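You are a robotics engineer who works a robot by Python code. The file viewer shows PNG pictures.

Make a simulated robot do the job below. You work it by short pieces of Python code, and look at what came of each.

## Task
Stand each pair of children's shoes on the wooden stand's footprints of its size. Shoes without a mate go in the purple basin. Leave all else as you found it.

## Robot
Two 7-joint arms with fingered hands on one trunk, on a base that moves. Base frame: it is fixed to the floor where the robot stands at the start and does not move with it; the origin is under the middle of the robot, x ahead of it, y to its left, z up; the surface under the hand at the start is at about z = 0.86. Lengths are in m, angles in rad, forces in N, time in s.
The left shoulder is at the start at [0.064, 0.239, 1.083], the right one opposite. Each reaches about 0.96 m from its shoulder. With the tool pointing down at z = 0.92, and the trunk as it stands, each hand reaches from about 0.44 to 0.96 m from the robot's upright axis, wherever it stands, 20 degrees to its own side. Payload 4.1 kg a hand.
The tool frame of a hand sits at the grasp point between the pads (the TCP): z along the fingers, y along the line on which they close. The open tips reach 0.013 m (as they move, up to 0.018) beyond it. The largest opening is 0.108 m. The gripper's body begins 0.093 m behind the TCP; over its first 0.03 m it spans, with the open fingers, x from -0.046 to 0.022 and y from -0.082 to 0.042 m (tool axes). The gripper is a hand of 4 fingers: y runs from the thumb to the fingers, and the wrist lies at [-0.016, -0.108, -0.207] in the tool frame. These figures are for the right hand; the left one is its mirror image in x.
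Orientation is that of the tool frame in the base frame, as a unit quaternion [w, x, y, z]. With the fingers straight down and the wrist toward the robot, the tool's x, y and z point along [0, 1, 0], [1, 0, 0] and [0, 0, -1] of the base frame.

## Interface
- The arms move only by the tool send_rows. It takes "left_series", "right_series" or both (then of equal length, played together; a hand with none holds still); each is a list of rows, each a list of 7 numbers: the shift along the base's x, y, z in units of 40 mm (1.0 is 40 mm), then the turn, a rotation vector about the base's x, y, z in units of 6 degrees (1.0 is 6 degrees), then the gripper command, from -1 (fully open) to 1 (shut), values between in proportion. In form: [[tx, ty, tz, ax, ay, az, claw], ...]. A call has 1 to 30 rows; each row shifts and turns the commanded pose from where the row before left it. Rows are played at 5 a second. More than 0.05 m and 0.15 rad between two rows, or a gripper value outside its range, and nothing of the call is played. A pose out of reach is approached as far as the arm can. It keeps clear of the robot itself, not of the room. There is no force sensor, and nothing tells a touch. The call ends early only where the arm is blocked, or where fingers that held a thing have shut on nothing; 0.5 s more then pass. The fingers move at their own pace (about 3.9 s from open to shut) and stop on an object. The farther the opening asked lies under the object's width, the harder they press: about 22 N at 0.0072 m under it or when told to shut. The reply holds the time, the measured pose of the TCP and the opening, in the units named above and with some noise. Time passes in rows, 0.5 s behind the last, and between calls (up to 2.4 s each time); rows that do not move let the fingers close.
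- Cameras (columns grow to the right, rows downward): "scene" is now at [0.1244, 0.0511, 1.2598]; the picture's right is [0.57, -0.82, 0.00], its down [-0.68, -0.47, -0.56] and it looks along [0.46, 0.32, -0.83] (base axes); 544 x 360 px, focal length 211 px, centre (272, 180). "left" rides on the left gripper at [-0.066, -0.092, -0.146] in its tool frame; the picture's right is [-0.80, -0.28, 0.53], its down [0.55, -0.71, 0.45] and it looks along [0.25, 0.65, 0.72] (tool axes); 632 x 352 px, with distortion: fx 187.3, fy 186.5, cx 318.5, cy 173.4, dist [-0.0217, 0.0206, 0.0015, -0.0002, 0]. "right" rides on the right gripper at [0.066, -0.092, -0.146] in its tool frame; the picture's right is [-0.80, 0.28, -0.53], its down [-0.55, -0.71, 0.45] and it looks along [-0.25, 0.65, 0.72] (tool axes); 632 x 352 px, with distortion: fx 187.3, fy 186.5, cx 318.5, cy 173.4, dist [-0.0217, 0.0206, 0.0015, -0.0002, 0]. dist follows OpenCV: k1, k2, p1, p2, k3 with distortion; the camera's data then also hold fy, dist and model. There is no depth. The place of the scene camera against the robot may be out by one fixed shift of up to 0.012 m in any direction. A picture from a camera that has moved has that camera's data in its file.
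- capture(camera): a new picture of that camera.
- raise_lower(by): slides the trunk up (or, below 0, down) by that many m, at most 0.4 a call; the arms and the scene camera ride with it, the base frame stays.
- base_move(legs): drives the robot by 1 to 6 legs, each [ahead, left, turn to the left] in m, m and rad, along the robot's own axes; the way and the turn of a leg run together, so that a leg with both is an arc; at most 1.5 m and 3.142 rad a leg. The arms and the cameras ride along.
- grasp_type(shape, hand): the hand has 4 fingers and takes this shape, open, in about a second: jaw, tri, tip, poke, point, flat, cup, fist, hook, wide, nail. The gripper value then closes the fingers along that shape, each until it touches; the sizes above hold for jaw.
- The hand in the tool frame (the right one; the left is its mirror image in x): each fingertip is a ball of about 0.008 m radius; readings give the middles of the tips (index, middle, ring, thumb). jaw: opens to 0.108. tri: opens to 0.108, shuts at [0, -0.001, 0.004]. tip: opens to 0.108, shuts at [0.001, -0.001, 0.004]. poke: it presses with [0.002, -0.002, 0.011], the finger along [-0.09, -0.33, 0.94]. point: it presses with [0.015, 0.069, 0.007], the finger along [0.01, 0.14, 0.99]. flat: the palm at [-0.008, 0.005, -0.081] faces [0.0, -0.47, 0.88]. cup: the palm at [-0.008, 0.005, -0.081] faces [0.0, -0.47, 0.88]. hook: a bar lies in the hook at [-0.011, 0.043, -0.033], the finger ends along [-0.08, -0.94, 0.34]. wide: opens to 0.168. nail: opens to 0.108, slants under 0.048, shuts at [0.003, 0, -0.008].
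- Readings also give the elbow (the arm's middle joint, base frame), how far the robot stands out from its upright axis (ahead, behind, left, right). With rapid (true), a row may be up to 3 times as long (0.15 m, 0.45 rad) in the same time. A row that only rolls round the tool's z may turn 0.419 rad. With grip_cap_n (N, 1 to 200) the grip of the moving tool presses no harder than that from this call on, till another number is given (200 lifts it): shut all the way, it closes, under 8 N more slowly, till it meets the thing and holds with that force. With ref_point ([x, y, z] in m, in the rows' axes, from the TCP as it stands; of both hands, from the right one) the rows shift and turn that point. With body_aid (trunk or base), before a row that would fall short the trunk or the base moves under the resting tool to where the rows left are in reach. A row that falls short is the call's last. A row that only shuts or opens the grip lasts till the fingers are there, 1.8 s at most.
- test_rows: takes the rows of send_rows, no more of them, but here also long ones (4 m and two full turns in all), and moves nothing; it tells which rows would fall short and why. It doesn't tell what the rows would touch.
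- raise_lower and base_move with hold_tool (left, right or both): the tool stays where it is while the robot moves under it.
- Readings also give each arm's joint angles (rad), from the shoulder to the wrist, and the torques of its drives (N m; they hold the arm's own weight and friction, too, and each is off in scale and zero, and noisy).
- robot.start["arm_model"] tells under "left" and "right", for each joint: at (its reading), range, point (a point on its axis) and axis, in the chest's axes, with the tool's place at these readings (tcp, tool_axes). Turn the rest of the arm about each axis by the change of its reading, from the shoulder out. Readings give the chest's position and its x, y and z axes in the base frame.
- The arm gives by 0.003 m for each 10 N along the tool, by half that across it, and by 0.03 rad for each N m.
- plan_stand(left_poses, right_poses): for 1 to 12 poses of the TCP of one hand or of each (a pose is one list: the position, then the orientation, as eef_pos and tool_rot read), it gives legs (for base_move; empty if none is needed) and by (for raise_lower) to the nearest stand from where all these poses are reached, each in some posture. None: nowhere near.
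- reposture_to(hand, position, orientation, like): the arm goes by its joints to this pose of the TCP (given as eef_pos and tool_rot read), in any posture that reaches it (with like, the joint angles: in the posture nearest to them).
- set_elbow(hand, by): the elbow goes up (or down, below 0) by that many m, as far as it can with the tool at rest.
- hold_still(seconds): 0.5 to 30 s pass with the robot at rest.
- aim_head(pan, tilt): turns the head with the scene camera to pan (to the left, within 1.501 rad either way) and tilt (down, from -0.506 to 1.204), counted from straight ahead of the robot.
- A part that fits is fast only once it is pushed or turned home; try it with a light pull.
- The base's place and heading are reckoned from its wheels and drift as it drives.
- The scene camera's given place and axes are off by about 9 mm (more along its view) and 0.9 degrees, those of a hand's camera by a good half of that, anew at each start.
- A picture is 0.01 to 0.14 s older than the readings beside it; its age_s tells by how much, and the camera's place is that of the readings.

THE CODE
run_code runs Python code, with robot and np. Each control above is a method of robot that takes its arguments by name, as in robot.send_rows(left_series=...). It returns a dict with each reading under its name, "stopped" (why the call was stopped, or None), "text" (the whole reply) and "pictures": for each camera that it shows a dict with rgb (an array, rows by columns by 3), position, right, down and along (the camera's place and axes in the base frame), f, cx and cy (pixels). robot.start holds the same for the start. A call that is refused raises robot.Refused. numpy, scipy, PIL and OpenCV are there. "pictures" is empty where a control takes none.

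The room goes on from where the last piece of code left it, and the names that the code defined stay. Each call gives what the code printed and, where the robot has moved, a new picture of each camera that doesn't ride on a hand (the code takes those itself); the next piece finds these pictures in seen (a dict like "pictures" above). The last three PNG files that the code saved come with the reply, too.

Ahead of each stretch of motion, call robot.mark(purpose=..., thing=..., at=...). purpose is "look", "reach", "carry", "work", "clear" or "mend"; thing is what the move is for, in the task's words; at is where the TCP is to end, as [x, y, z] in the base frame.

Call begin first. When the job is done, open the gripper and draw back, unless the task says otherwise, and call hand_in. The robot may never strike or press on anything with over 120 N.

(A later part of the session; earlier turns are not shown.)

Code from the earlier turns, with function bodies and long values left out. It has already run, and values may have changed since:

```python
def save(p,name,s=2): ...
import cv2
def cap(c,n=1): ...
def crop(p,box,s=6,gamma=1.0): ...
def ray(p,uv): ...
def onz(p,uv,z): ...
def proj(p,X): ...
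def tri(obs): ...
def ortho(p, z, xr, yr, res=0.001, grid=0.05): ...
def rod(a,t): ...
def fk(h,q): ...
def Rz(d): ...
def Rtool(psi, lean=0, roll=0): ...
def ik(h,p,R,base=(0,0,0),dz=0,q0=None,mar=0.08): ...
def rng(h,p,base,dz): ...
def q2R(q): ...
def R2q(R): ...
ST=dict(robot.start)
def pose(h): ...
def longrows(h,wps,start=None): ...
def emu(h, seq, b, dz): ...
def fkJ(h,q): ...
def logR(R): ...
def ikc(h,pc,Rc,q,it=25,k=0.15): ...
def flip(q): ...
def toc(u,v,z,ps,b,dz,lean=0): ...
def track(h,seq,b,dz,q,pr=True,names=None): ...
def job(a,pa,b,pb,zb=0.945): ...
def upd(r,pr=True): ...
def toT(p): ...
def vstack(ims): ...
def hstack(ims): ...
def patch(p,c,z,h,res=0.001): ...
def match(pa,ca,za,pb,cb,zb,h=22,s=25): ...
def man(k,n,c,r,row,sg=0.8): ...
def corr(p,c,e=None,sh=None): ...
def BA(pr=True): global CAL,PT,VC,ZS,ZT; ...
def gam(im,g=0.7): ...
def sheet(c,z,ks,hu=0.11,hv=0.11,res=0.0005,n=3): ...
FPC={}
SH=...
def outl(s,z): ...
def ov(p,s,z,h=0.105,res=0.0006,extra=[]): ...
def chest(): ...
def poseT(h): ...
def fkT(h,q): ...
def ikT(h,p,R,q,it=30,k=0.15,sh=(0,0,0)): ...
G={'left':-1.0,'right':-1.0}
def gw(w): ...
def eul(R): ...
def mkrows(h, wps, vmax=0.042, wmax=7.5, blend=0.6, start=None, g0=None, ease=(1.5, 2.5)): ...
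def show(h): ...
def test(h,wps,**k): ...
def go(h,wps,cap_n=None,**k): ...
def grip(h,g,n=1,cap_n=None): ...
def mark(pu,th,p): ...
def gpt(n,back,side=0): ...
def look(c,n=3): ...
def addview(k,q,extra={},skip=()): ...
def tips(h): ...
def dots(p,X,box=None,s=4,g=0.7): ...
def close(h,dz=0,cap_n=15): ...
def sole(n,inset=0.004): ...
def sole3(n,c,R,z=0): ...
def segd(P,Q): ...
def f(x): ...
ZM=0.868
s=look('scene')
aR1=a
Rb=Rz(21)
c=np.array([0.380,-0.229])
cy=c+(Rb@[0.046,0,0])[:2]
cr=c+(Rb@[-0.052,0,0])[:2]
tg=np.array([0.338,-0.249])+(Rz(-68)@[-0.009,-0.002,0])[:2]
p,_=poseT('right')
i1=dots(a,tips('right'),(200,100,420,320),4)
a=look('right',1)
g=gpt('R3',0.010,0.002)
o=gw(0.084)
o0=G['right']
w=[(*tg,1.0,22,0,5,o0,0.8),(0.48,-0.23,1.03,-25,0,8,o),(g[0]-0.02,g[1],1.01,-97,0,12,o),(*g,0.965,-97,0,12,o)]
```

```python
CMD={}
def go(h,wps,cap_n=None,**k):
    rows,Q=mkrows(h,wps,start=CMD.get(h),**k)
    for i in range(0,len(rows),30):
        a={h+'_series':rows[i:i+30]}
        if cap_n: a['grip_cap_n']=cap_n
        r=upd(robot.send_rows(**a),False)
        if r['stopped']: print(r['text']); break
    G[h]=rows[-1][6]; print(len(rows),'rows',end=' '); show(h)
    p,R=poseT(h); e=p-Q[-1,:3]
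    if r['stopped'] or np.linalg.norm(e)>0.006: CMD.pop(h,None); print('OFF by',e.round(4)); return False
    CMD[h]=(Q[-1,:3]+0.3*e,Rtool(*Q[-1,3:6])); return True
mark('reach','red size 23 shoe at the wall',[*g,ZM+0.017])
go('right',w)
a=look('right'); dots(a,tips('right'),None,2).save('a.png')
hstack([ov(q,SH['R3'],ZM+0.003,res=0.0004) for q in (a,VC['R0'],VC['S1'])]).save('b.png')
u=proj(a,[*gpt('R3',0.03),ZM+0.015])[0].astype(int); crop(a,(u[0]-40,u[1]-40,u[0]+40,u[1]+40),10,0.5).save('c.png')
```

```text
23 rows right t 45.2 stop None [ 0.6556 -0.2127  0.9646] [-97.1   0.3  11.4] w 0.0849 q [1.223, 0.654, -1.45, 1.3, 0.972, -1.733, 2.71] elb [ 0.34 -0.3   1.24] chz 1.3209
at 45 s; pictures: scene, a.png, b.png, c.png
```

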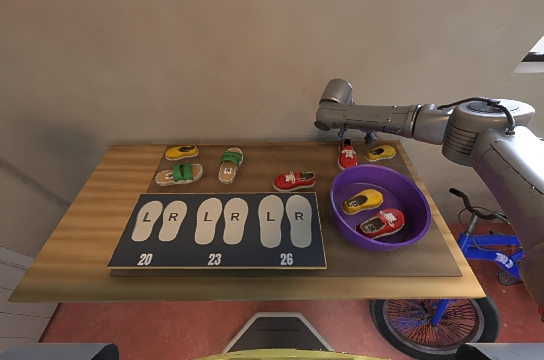

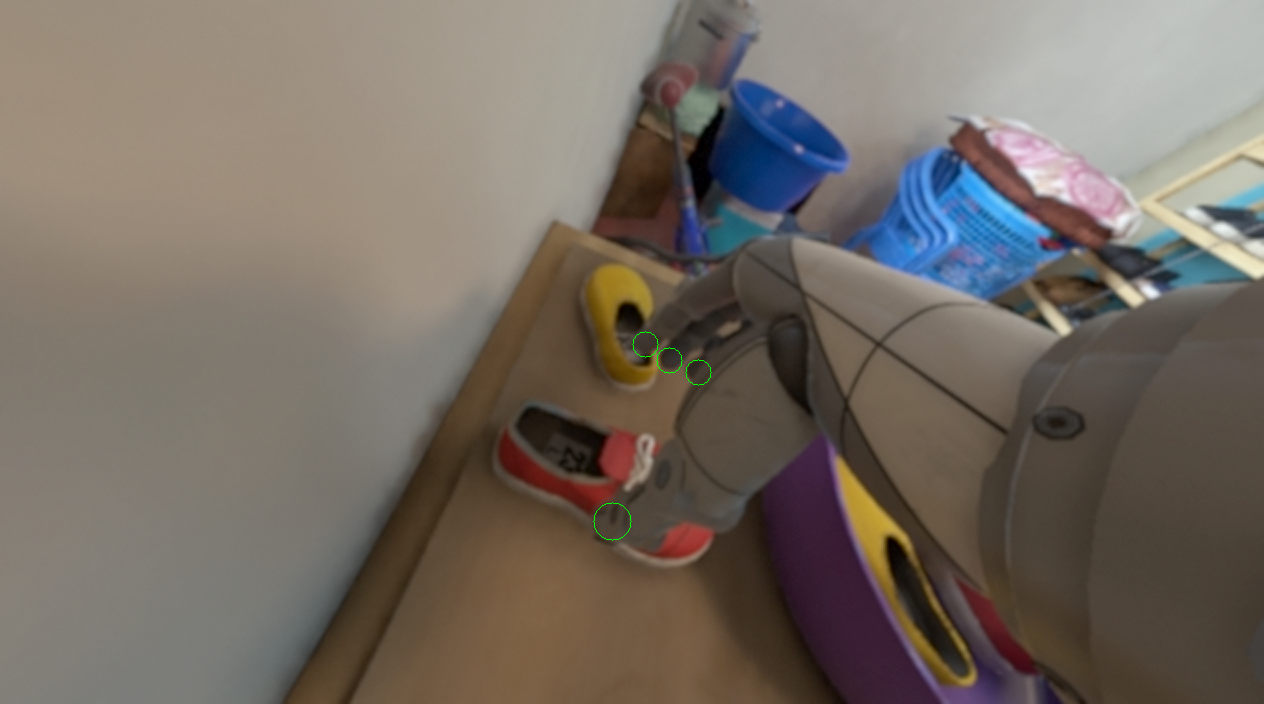

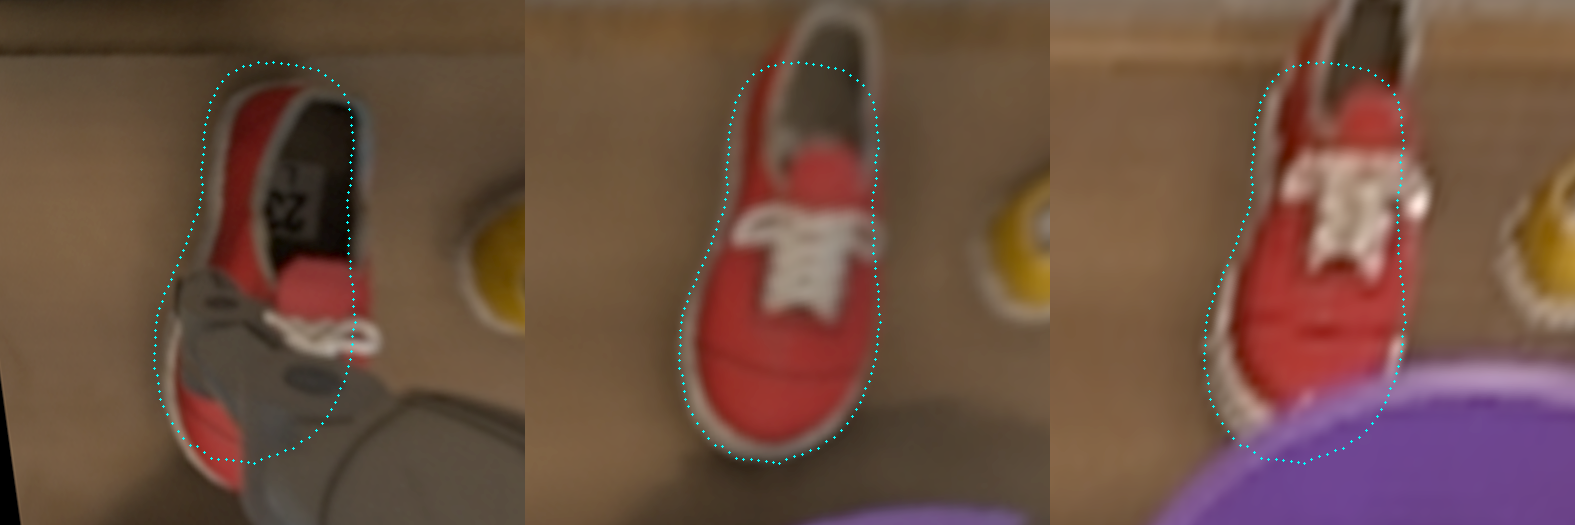

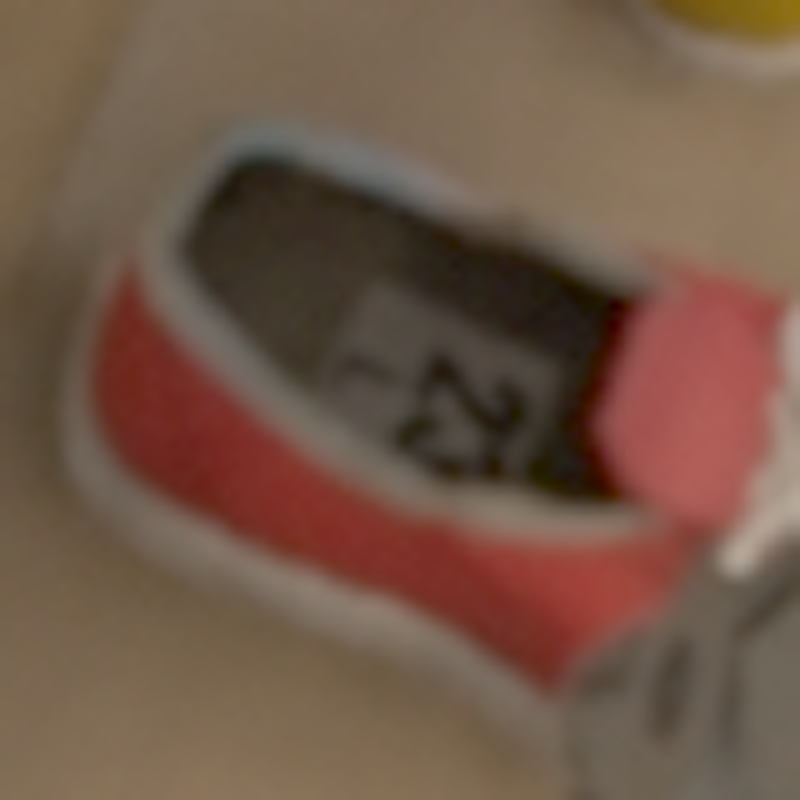

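```python
aR3h=a; print(a['position'])
SH['R3']=['23L',0.643,-0.2095,172.5]
g=gpt('R3',0.008,0.001); print(g)
if go('right',[(*g,ZM+0.0165,-97.5,0,11,G['right'],0.55)]):
    a=look('right'); aR3o=a; i1=dots(a,tips('right'),(200,100,420,320),4)
    grip('right',1.0,3,cap_n=15)
    a=look('right'); aR3=a; PK=poseT('right'); hstack([i1,dots(a,tips('right'),(200,100,420,320),4)]).save('a.png')
    hstack([ov(q,SH['R3'],ZM+0.003,res=0.0004) for q in (aR3h,aR3o,aR3)]).save('b.png')
    hstack([ov(q,SH['Y3'],ZM+0.003,res=0.0004) for q in (aR3h,VC['R0'],VC['S1'])]).save('c.png')
```

```text
[ 0.70205654 -0.12093753  1.12280665]
[ 0.65080103 -0.21153565]
6 rows right t 46.9 stop None [ 0.6519 -0.2105  0.8922] [-97.6  -0.8  11. ] w 0.0855 q [1.143, 0.565, -1.487, 1.145, 0.932, -1.609, 2.709] elb [ 0.34 -0.28  1.21] chz 1.3213
OFF by [0.0011 0.0011 0.0077]
at 47 s; pictures: scene
```

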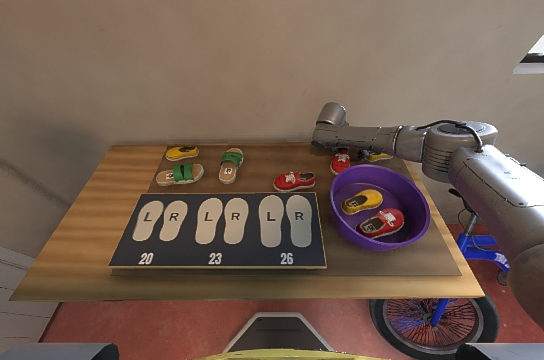

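```python
print(ST['text'][ST['text'].find('right_eef'):])
a=look('right'); s=look('scene'); dots(a,tips('right'),(150,60,470,352),4).save('a.png'); dots(s,tips('right'),(290,90,450,260),6).save('b.png')
hstack([ov(q,SH['R3'],ZM+0.003,res=0.0004) for q in (aR3h,a,s)]).save('c.png')
```

```text
right_eef_pos: [0.6846, 0.0252, 0.8922]
right_tool_rot: [-0.017, 0.99, 0.107, 0.095]
right_grip_width: 0.0855
right_shape: jaw
right_fingertips: [[0.008, 0.0489, 0.0049], [-0.0095, 0.049, 0.0047], [-0.0286, 0.0508, 0.0008], [-0.0066, -0.0518, 0.0013]]
right_joint angles: [1.143, 0.565, -1.487, 1.145, 0.932, -1.609, 2.709]
right_joint torques: [12.17, 7.58, 4.14, -0.15, 0.54, -0.48, -0.29]
right_elbow: [0.4099, -0.1442, 1.2073]
right joints allow a turn about the tool's z of: [0.698, -3.491]
trunk travel left (down, up): [-0.828, 0.112]
robot x, y, heading: [-0.1174, 0.0309, 0.353]
stands out: [0.816, 0.289, 0.692, 0.424]
chest position: [-0.1181, 0.0353, 1.3213]
chest axes: [[0.9374, 0.3482, -0.0015], [-0.3482, 0.9374, -0.0023], [0.0006, 0.0027, 1.0]]
head pan, tilt: [0.002, 0.901]
at 47 s; pictures: a.png, b.png, c.png
```

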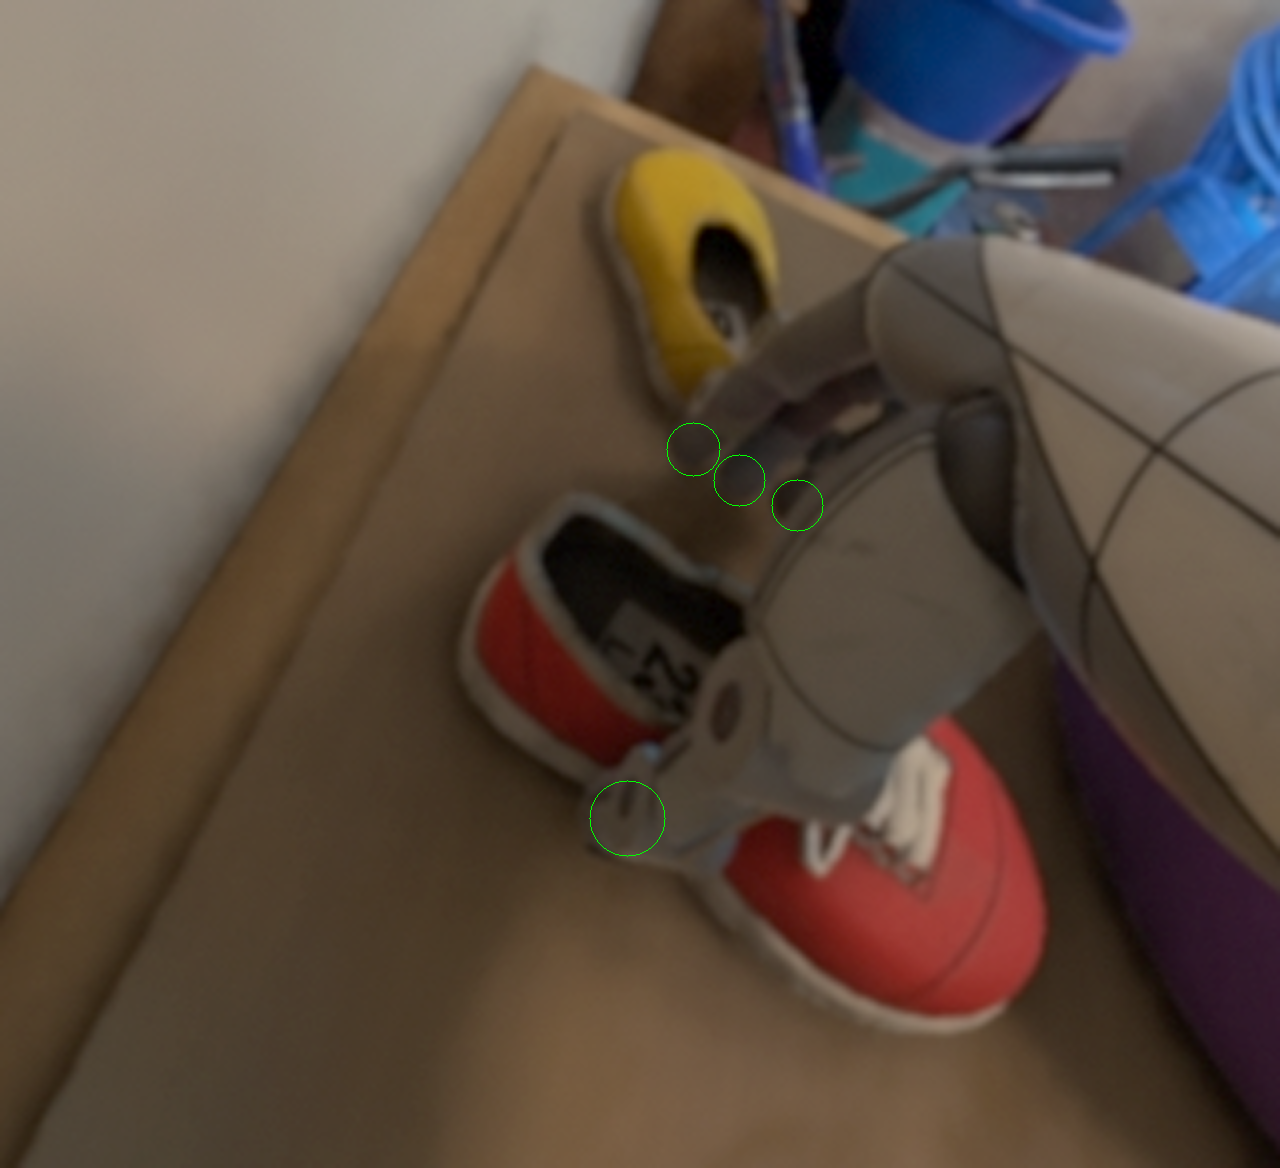

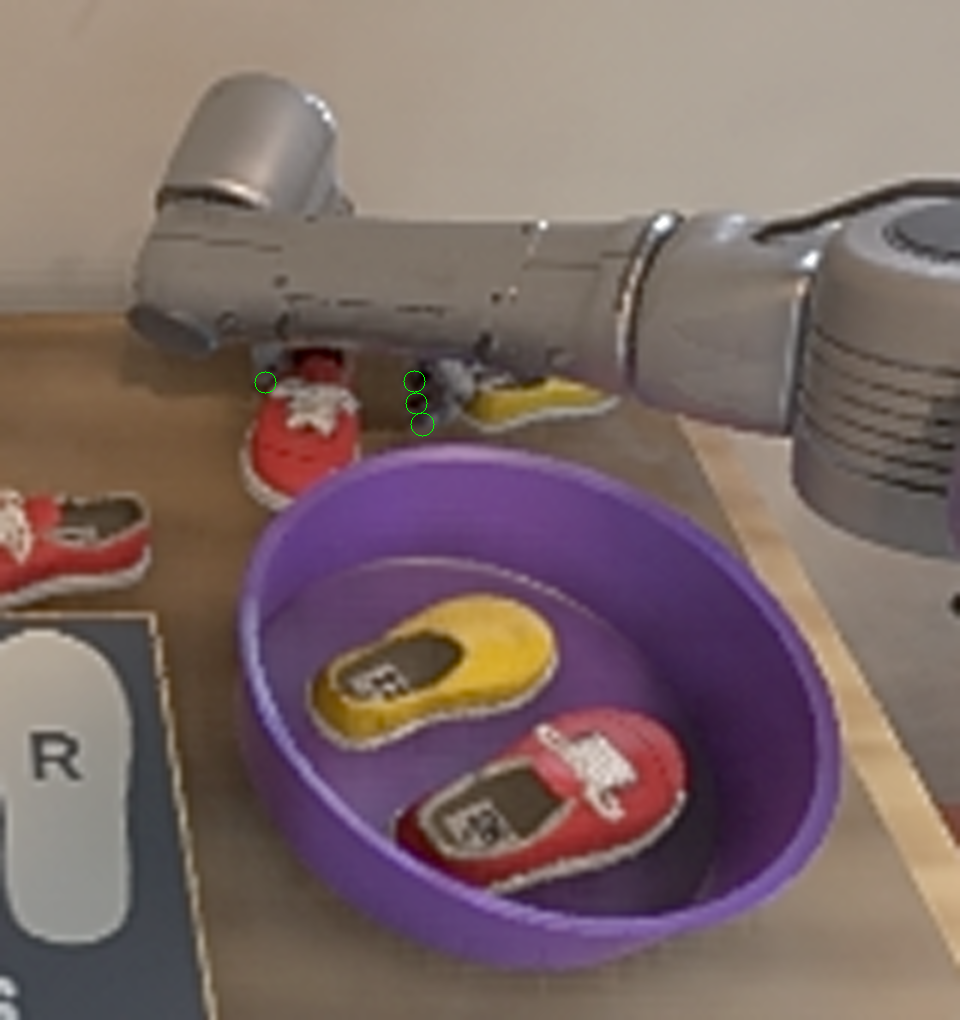

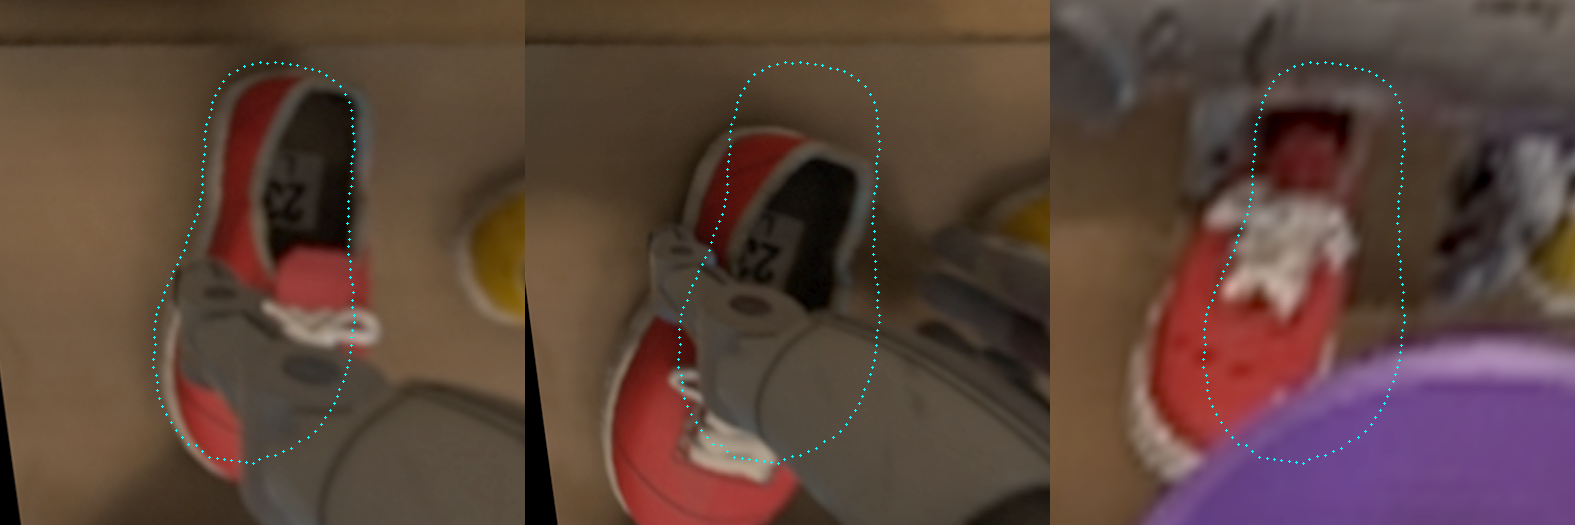

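```python
def Jp(h,q,X,n=7):
    p,R,pts,J=fkJ(h,q); ax=J[3:].T; M=np.cross(ax,X-pts); M[n:]=0; return M
def gmat(h,q):
    p,R,pts,J=fkJ(h,q)
    return np.array([Jp(h,q,X,n)[:,2]*9.81 for X,n in [(pts[2],2),(pts[3],3),(pts[6],4),(pts[5],5),(p+R@[-0.012,-0.04,-0.11],7)]]).T
D=[('right',[1.707,0.703,-0.915,1.709,-1.918,1.806,-1.883],[20.3,7.9,10.05,-2.9,-0.03,-0.41,0.12]),('left',[-0.298,1.468,1.159,2.066,1.682,-1.773,0.363],[4,18.9,8.46,-2.4,-0.85,0.85,0.12]),('right',[1.201,0.443,-1.621,1.367,0.621,-1.18,1.81],[22.59,6.9,9.55,0.01,-1.44,-0.38,0.15])]
Wt=1/np.array([.7,.7,.5,.5,.12,.1,.08])
A=np.vstack([gmat(h,np.array(q))*Wt[:,None] for h,q,t in D]); b=np.concatenate([np.array(t)*Wt for h,q,t in D])
MS=np.linalg.lstsq(A,b,rcond=None)[0]; print(MS,((A@MS-b).reshape(-1,7)/Wt).round(2))
def ext(h,pr=True):
    q=np.array(ST[h+'_joint angles']); d=np.array(ST[h+'_joint torques'])-gmat(h,q)@MS; p,R,pts,J=fkJ(h,q); sx=1 if h=='right' else -1
    if pr: print('dtau',d.round(2))
    for n,x in dict(tcp=[0,0,0],thumb=[-0.006,-0.045,0],thenar=[-0.01,-0.025,-0.04],mid=[-0.01,0.05,0.01],ring=[-0.028,0.05,0.005],knuckle=[0,0.07,-0.03],palm=[-0.01,0,-0.07],side=[-0.046,0.0,-0.08],cam=[0.066,-0.092,-0.146]).items():
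        M=-Jp(h,q,p+R@(np.array(x)*[sx,1,1])); F=np.linalg.lstsq(M*Wt[:,None],d*Wt,rcond=None)[0]; print(n,F.round(1),np.linalg.norm((M@F-d)*Wt).round(1))
        if not pr: break
ext('right')
print(tips('right'))
hstack([ov(q,SH['Y3'],ZM+0.003,res=0.0005) for q in (aR3h,a,VC['S1'],s)]).save('c.png')
crop(s,(320,135,400,185),16,0.6).save('b.png')
```

```text
[-12.34415918   6.9860756    0.74107022   0.38075593   1.27296277] [[-0.4  -1.26 -0.15  0.71  0.02  0.1  -0.09]
 [ 1.69  0.29 -0.4   1.46  0.06  0.05  0.09]
 [ 1.06 -1.24 -0.16  0.5  -0.05  0.22 -0.12]]
dtau [-12.33  -0.36  -3.49  -0.01   2.04   0.12  -0.33]
tcp [ 1.7  3.6 14.6] 3.1
thumb [ 0.7  2.1 16.8] 2.9
thenar [ 2.8  3.  15.3] 2.6
mid [ 2.5  4.8 12.9] 5.8
ring [ 3.4  4.9 12.9] 6.0
knuckle [ 2.7  5.5 11.6] 8.2
palm [ 4.2  4.  13.7] 4.9
side [ 6.9  4.6 13.5] 6.5
cam [-2.3  2.1 14.8] 7.2
[[ 0.65419441 -0.2600518   0.8882725 ]
 [ 0.6371234  -0.25783585  0.88511493]
 [ 0.61756278 -0.25704775  0.88525933]
 [ 0.65260321 -0.15826888  0.89034971]]
at 47 s; pictures: c.png, b.png
```

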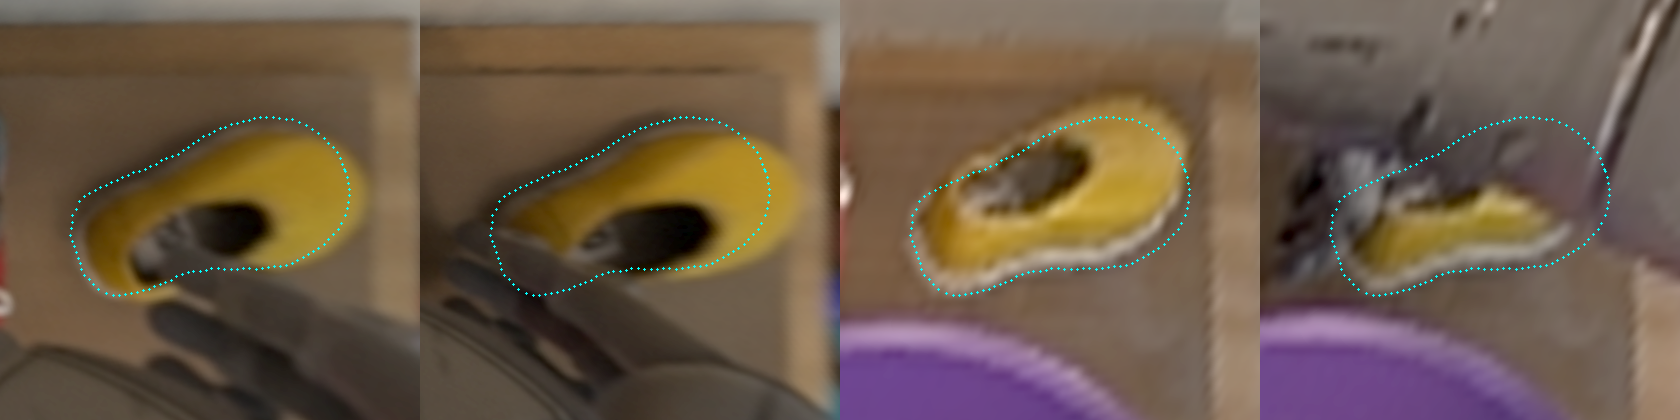

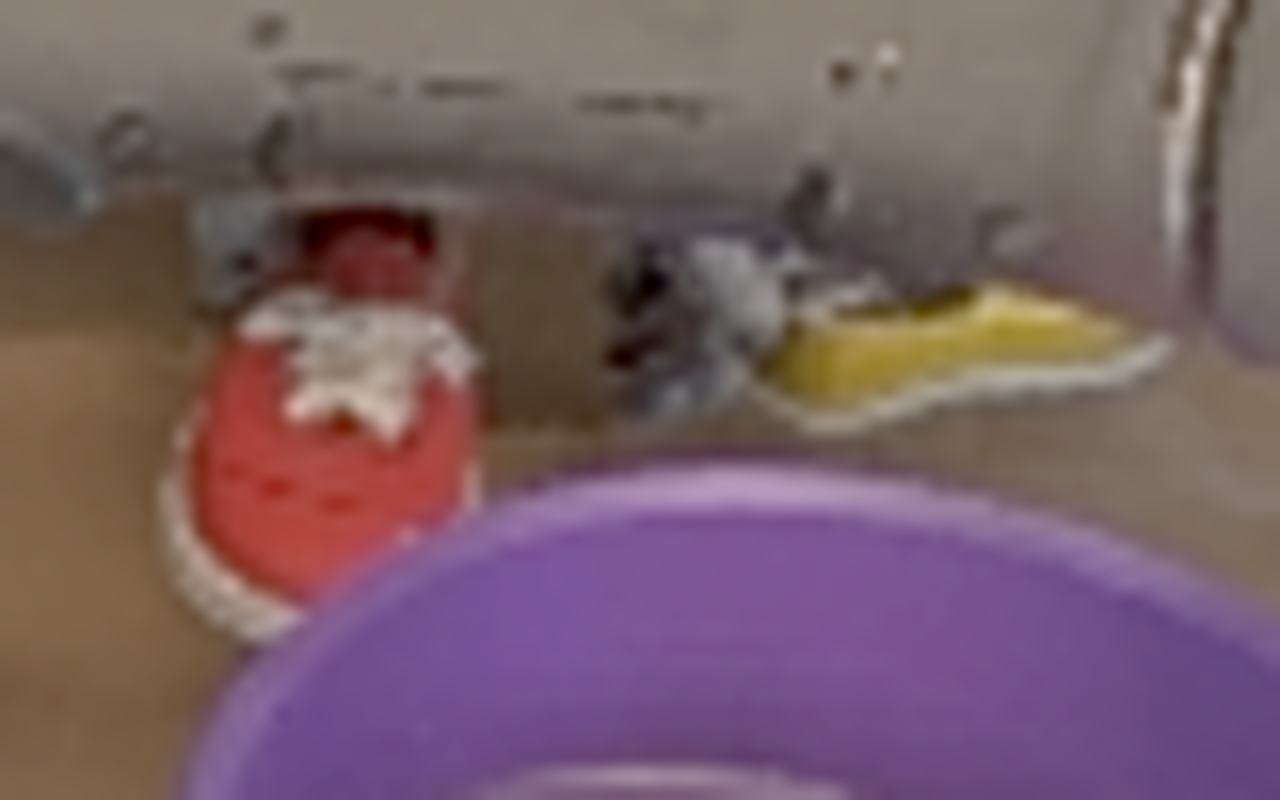

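```python
aBlk=a
SH['R3']=['23L',0.622,-0.183,164.5]
g=gpt('R3',0.008,0.001); p,_=poseT('right'); o=gw(0.09)
w=[(p[0],p[1],0.935,-97.5,0,11,o,0.6),(*g,0.945,-105.5,0,7,o,0.5)]
if test('right',w+[(*g,ZM+0.016,-105.5,0,7,o)]):
    mark('mend','red size 23 L shoe',[*g,ZM+0.016])
    CMD['right']=(np.array([0.6508,-0.2115,0.8845]),Rtool(-97.5,0,11))
    go('right',w); ext('right',False); print(ST['right_joint torques'],ST['stands out'])
    a=look('right'); s=look('scene'); dots(a,tips('right'),(150,60,470,352),3).save('a.png')
    hstack([ov(q,SH['R3'],ZM+0.003,res=0.0004) for q in (aBlk,a,s)]).save('c.png')
```

```text
every row is in reach
7 rows right t 48.7 stop None [ 0.6305 -0.1863  0.9435] [-105.4    0.5    6.8] w 0.0911 q [1.208, 0.565, -1.408, 1.218, 1.066, -1.838, 2.798] elb [ 0.35 -0.27  1.23] chz 1.3215
tcp [0.6 1.  0.2] 3.2
[24.26, 9.5, 8.7, -0.08, -1.24, -0.92, 0.15] [0.822, 0.289, 0.691, 0.415]
at 49 s; pictures: scene, a.png, c.png
```

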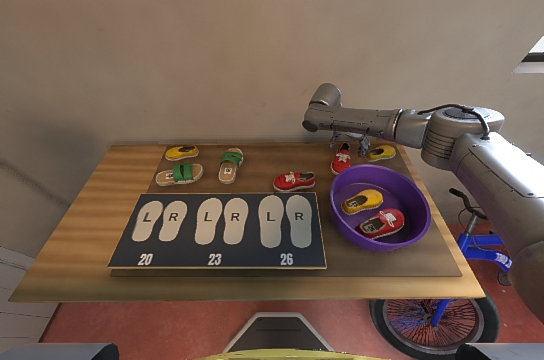

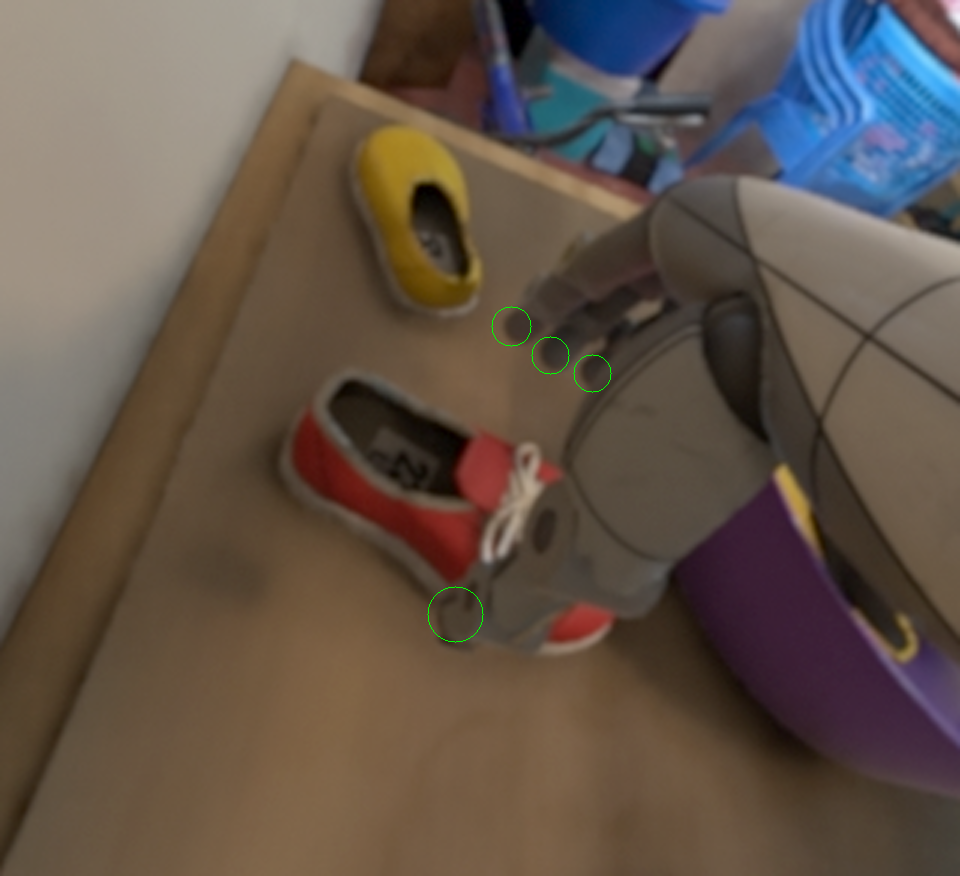

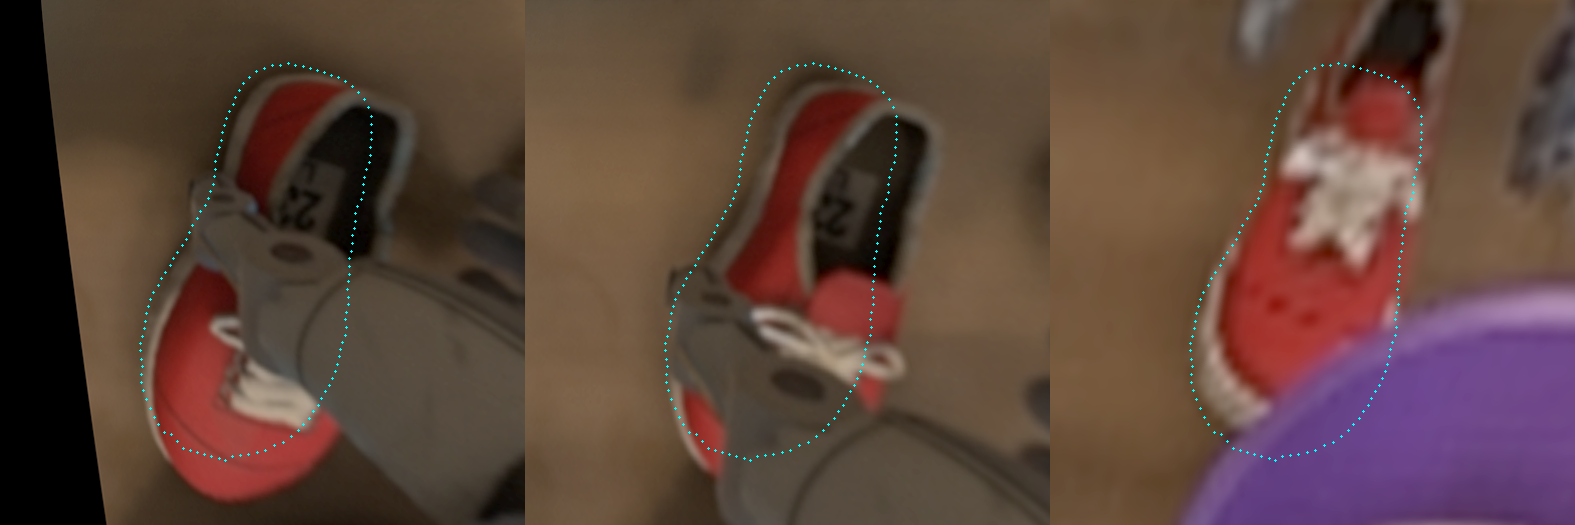

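```python
def opx(p,c,col,row,z=ZM+0.003,h=0.105,res=0.0004): return proj(p,[c[0]+h-row*res,c[1]+h-col*res,z])[0]
c=(0.622,-0.183); c2=np.array([0.620,-0.1865,ZM]); Rs=Rz(163)
for n,(x1,y1),(x2,y2) in [('tongue',(852,272),(1381,85)),('loopR',(903,365),(1419,200)),('loopL',(752,318),(1283,160)),('knot',(825,350),(1355,165))]:
    X,e=tri([(a,opx(a,c,x1-525,y1)),(s,opx(s,c,x2-1050,y2))]); print(n,X,e,(Rs.T@(X-c2)).round(4))
dots(s,tips('right'),(300,105,400,185),12,0.6).save('b.png')
print(np.round(mkrows('right',[(0.6508,-0.2115,0.8845,-97.5,0,11,-0.5,0.55)],start=(np.array([0.6562,-0.2124,0.965]),Rtool(-97,0,12)))[0],3))
```

```text
tongue [ 0.6374 -0.1852  0.925 ] [0.0007 0.0007] [-0.0163 -0.0063  0.057 ]
loopR [ 0.6044 -0.2046  0.9159] [0.0003 0.0003] [0.0096 0.0219 0.0479]
loopL [ 0.6196 -0.1551  0.9157] [0.0013 0.0013] [ 0.0096 -0.0299  0.0477]
knot [ 0.6118 -0.1778  0.9214] [0.0002 0.0002] [ 0.0104 -0.0059  0.0534]
[[-0.011 -0.002 -0.168 -0.003  0.014 -0.007 -0.653]
 [-0.031 -0.006 -0.461 -0.009  0.037 -0.019 -0.615]
 [-0.034 -0.006 -0.503 -0.009  0.041 -0.021 -0.573]
 [-0.032 -0.006 -0.478 -0.009  0.039 -0.02  -0.533]
 [-0.02  -0.004 -0.302 -0.005  0.024 -0.012 -0.508]
 [-0.007 -0.001 -0.101 -0.002  0.008 -0.004 -0.5  ]]
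at 49 s; pictures: b.png
```

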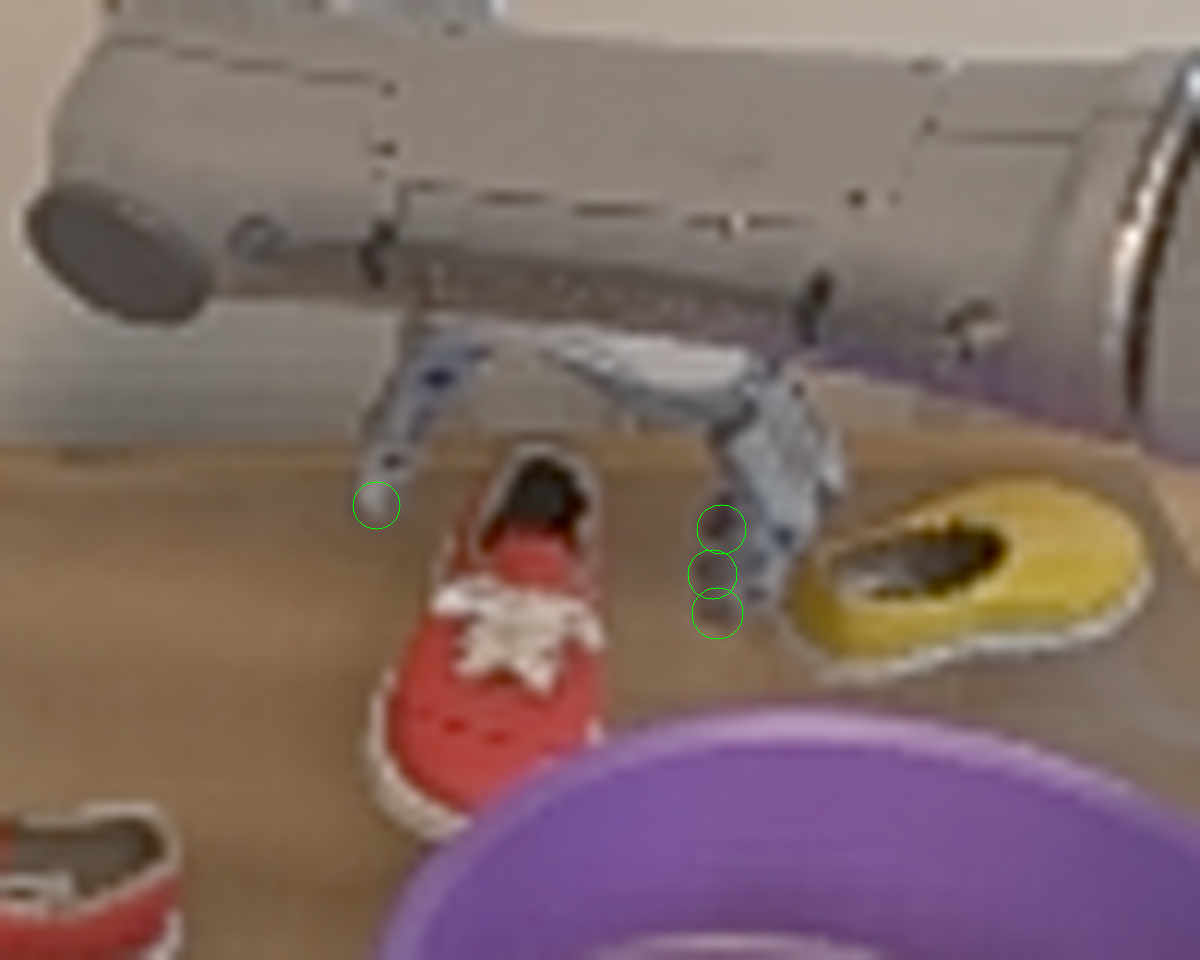

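```python
SH['R3']=['23L',0.620,-0.1855,163.5]
g=gpt('R3',0.018,-0.001); o=gw(0.092); print(g)
w=[(*g,0.925,-106.5,0,7,o,0.4),(*g,ZM+0.0155,-106.5,0,7,o,0.25)]
if test('right',w):
    mark('reach','red size 23 L shoe',[*g,ZM+0.0155])
    ok=go('right',w); ext('right',False); print(ST['right_fingertips'],ST['stands out'])
    a=look('right'); aR3o=a; hstack([dots(a,tips('right'),(200,100,420,320),4),ov(a,SH['R3'],ZM+0.003,res=0.0004)]).save('a.png')
```

```text
[ 0.63754277 -0.18965346]
every row is in reach
8 rows right t 50.6 stop None [ 0.6375 -0.19    0.885 ] [-106.2    0.6    6.5] w 0.0933 q [1.154, 0.454, -1.442, 0.998, 1.019, -1.724, 2.738] elb [ 0.34 -0.23  1.2 ] chz 1.3215
tcp [-0.   1.2  1. ] 2.1
[[0.0085, 0.054, 0.0054], [-0.0099, 0.0537, 0.0045], [-0.0283, 0.0533, 0.0006], [-0.0056, -0.0536, 0.0033]] [0.832, 0.289, 0.691, 0.382]
at 51 s; pictures: scene, a.png
```

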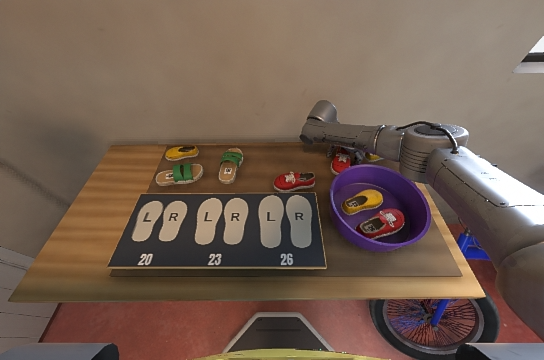

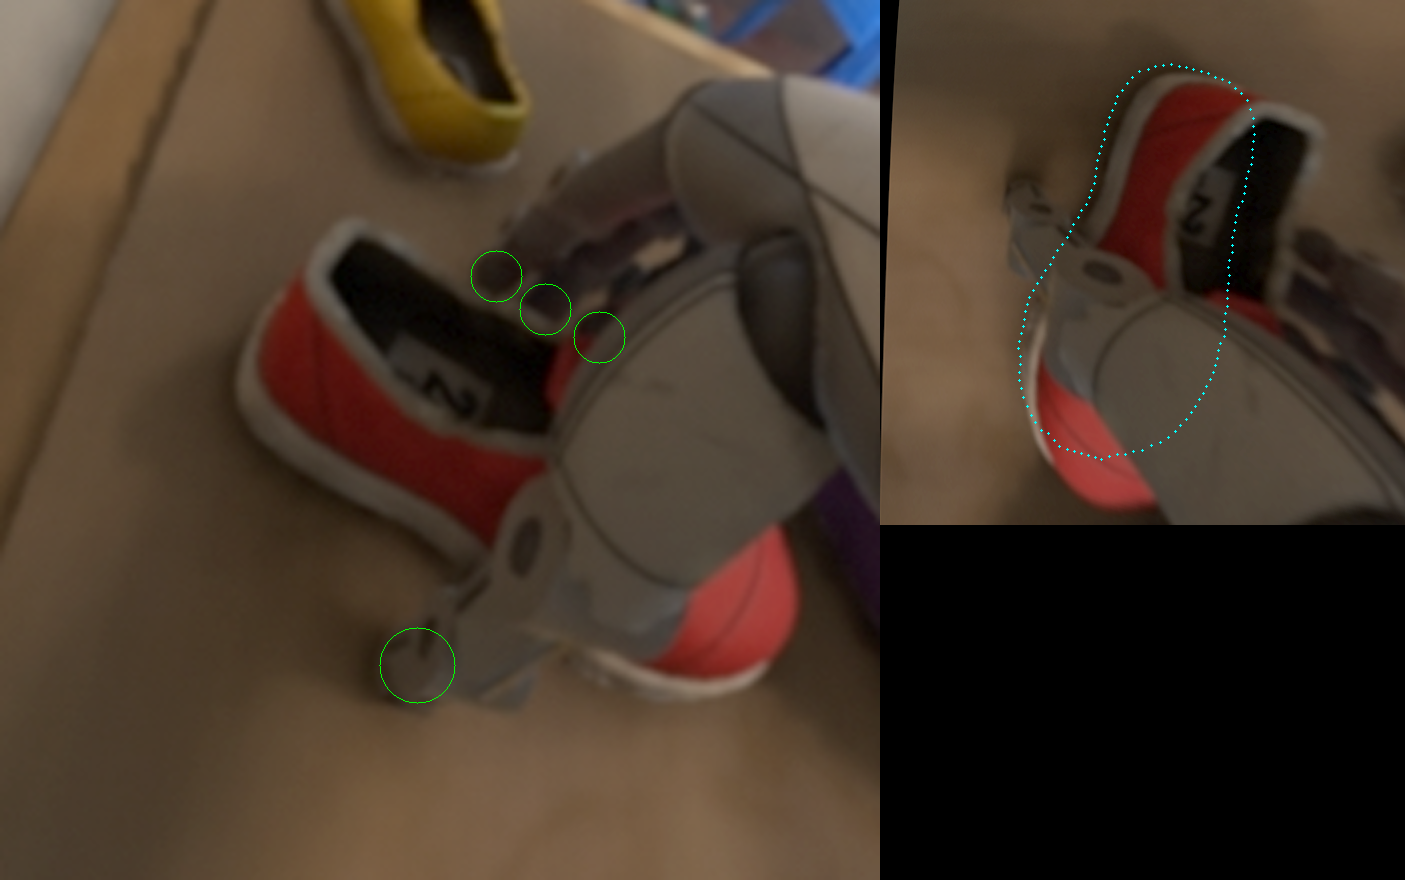

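```python
def close(h,dz=0,cap_n=15):
    rows=([[0,0,dz/0.04,0,0,0,G[h]+0.1]] if dz else [])+[[0,0,0,0,0,0,1.0]]*3
    r=upd(robot.send_rows(**{h+'_series':rows,'grip_cap_n':cap_n}),False); G[h]=1.0; show(h); print(ST[h+'_fingertips'])
    if h in CMD: CMD[h]=(CMD[h][0]+[0,0,dz],CMD[h][1])
close('right',-0.002)
a=look('right'); aR3=a; PK=poseT('right'); hstack([dots(a,tips('right'),(200,100,420,320),4),ov(a,SH['R3'],ZM+0.003,res=0.0004)]).save('a.png'); ext('right',False)
def fpupdate(q):
    im=np.array(ortho(q,ZS,(0.235,0.44),(-0.05,0.53),0.0005,0).convert('L')); im=cv2.GaussianBlur(im,(0,0),2)
    m=cv2.morphologyEx((im>85).astype(np.uint8),cv2.MORPH_OPEN,cv2.getStructuringElement(cv2.MORPH_ELLIPSE,(31,31)))
    cs,_=cv2.findContours(m,cv2.RETR_EXTERNAL,cv2.CHAIN_APPROX_NONE)
    cs=sorted([c[:,0] for c in cs if cv2.contourArea(c)>20000],key=lambda c:c[:,0].mean()); assert len(cs)==6
    for n,c in zip(['20L','20R','23L','23R','26L','26R'],cs):
        w=np.c_[0.44-c[:,1]*0.0005,0.53-c[:,0]*0.0005]; FPC[n]=(w.max(0)+w.min(0))/2
    print({k:v.round(4) for k,v in FPC.items()})
fpupdate(VC['S1'])
```

```text
right t 52.3 stop None [ 0.6372 -0.1903  0.8822] [-106.4    0.7    6.5] w 0.0572 q [1.152, 0.45, -1.443, 0.99, 1.018, -1.723, 2.735] elb [ 0.34 -0.23  1.2 ] chz 1.3215
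[[0.0097, 0.0377, 0.0039], [-0.0092, 0.0404, 0.0042], [-0.0286, 0.0411, 0.0018], [-0.0027, -0.033, 0.0031]]
tcp [-0.5 -0.8  3. ] 2.7
{'20L': array([0.3438, 0.4823]), '20R': array([0.344, 0.402]), '23L': array([0.3445, 0.2915]), '23R': array([0.3445, 0.2072]), '26L': array([0.3448, 0.0955]), '26R': array([0.3445, 0.0073])}
at 52 s; pictures: scene, a.png
```

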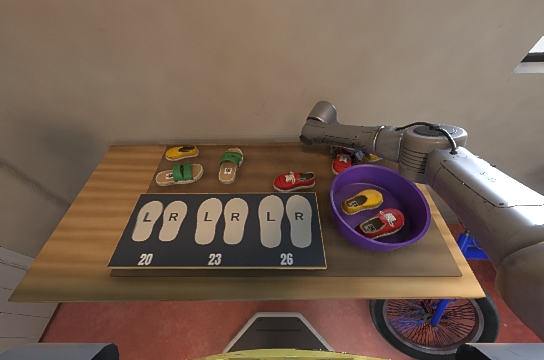

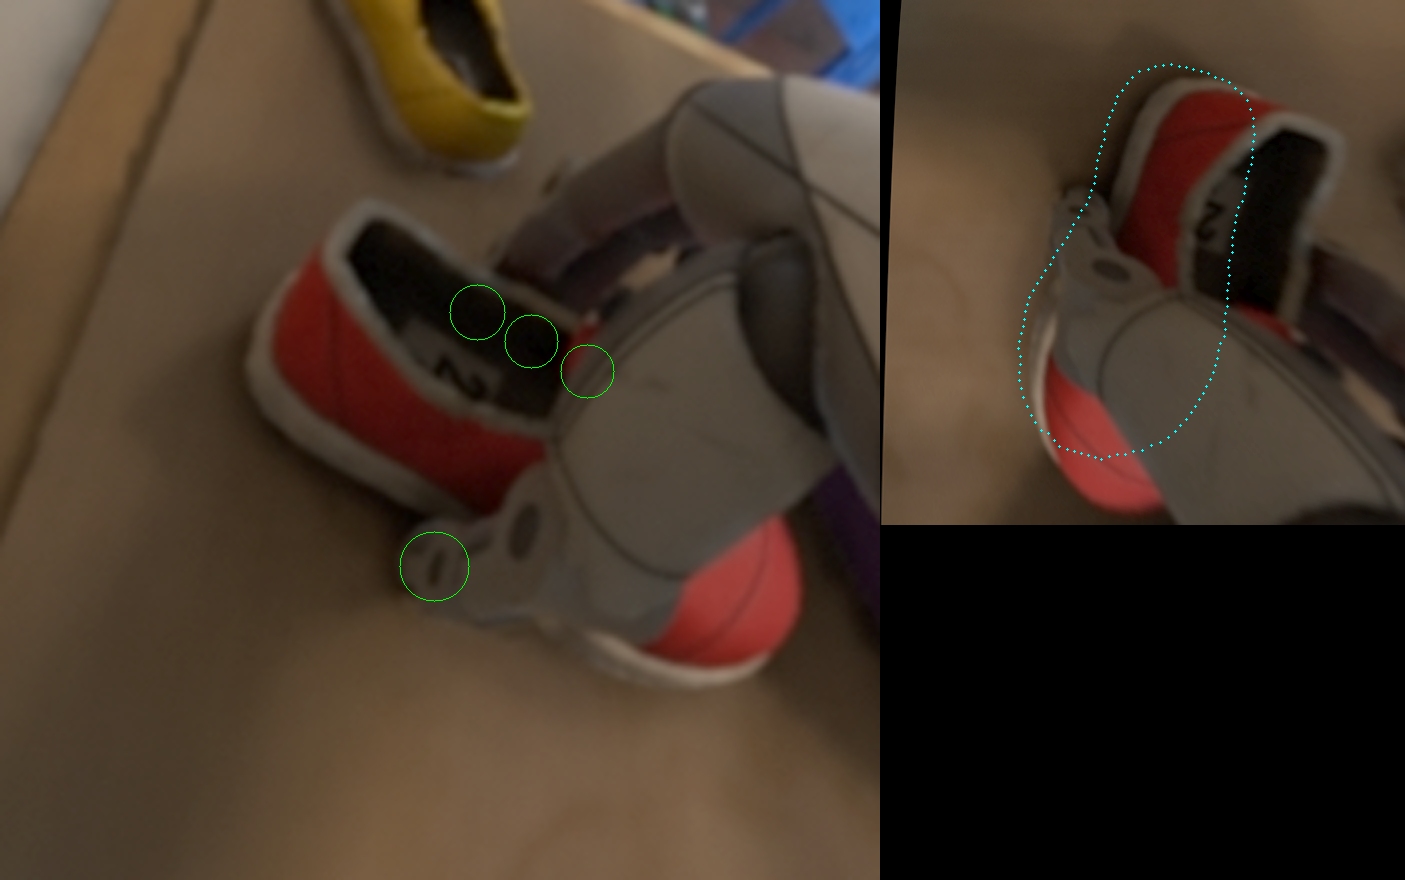

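```python
tg=FPC['23L']+[-0.018,-0.004]; p=CMD['right'][0]
w=[(p[0],p[1],1.0,-106,0,7,1,0.6),(0.59,-0.14,1.035,-70,0,7,1),(0.47,0.04,1.035,10,0,7,1),(*tg,1.0,90,0,6.5,1),(*tg,0.952,90,0,6.5,1,0.6)]
if test('right',w+[(*tg,0.93,90,0,7,1)]):
    mark('carry','red size 23 L shoe, to its footprint',[*tg,0.93])
    go('right',w); print(ST['right_fingertips'])
    a=look('right'); s=look('scene'); hstack([crop(aR3,(200,100,420,320),4,0.7),dots(a,tips('right'),(200,100,420,320),4)]).save('a.png'); save(a,'b.png')
    t=['23L',*FPC['23L'],0]; zz=poseT('right')[0][2]-0.0142+0.003
    hstack([ov(q,t,zz,res=0.0004) for q in (a,s)]+[ov(a,['23R',*FPC['23R'],0],ZS,res=0.0004)]).save('c.png')
```

```text
every row is in reach
35 rows right t 61.8 stop None [0.3256 0.287  0.9529] [90.1  0.3  6.5] w 0.0561 q [1.592, 0.269, -1.909, 1.827, 0.988, -0.328, 0.733] elb [ 0.38 -0.12  1.33] chz 1.3255
[[0.0081, 0.0365, 0.0041], [-0.0099, 0.0385, 0.0031], [-0.0278, 0.0397, 0.0], [-0.0027, -0.033, 0.0031]]
at 62 s; pictures: scene, a.png, b.png, c.png
```

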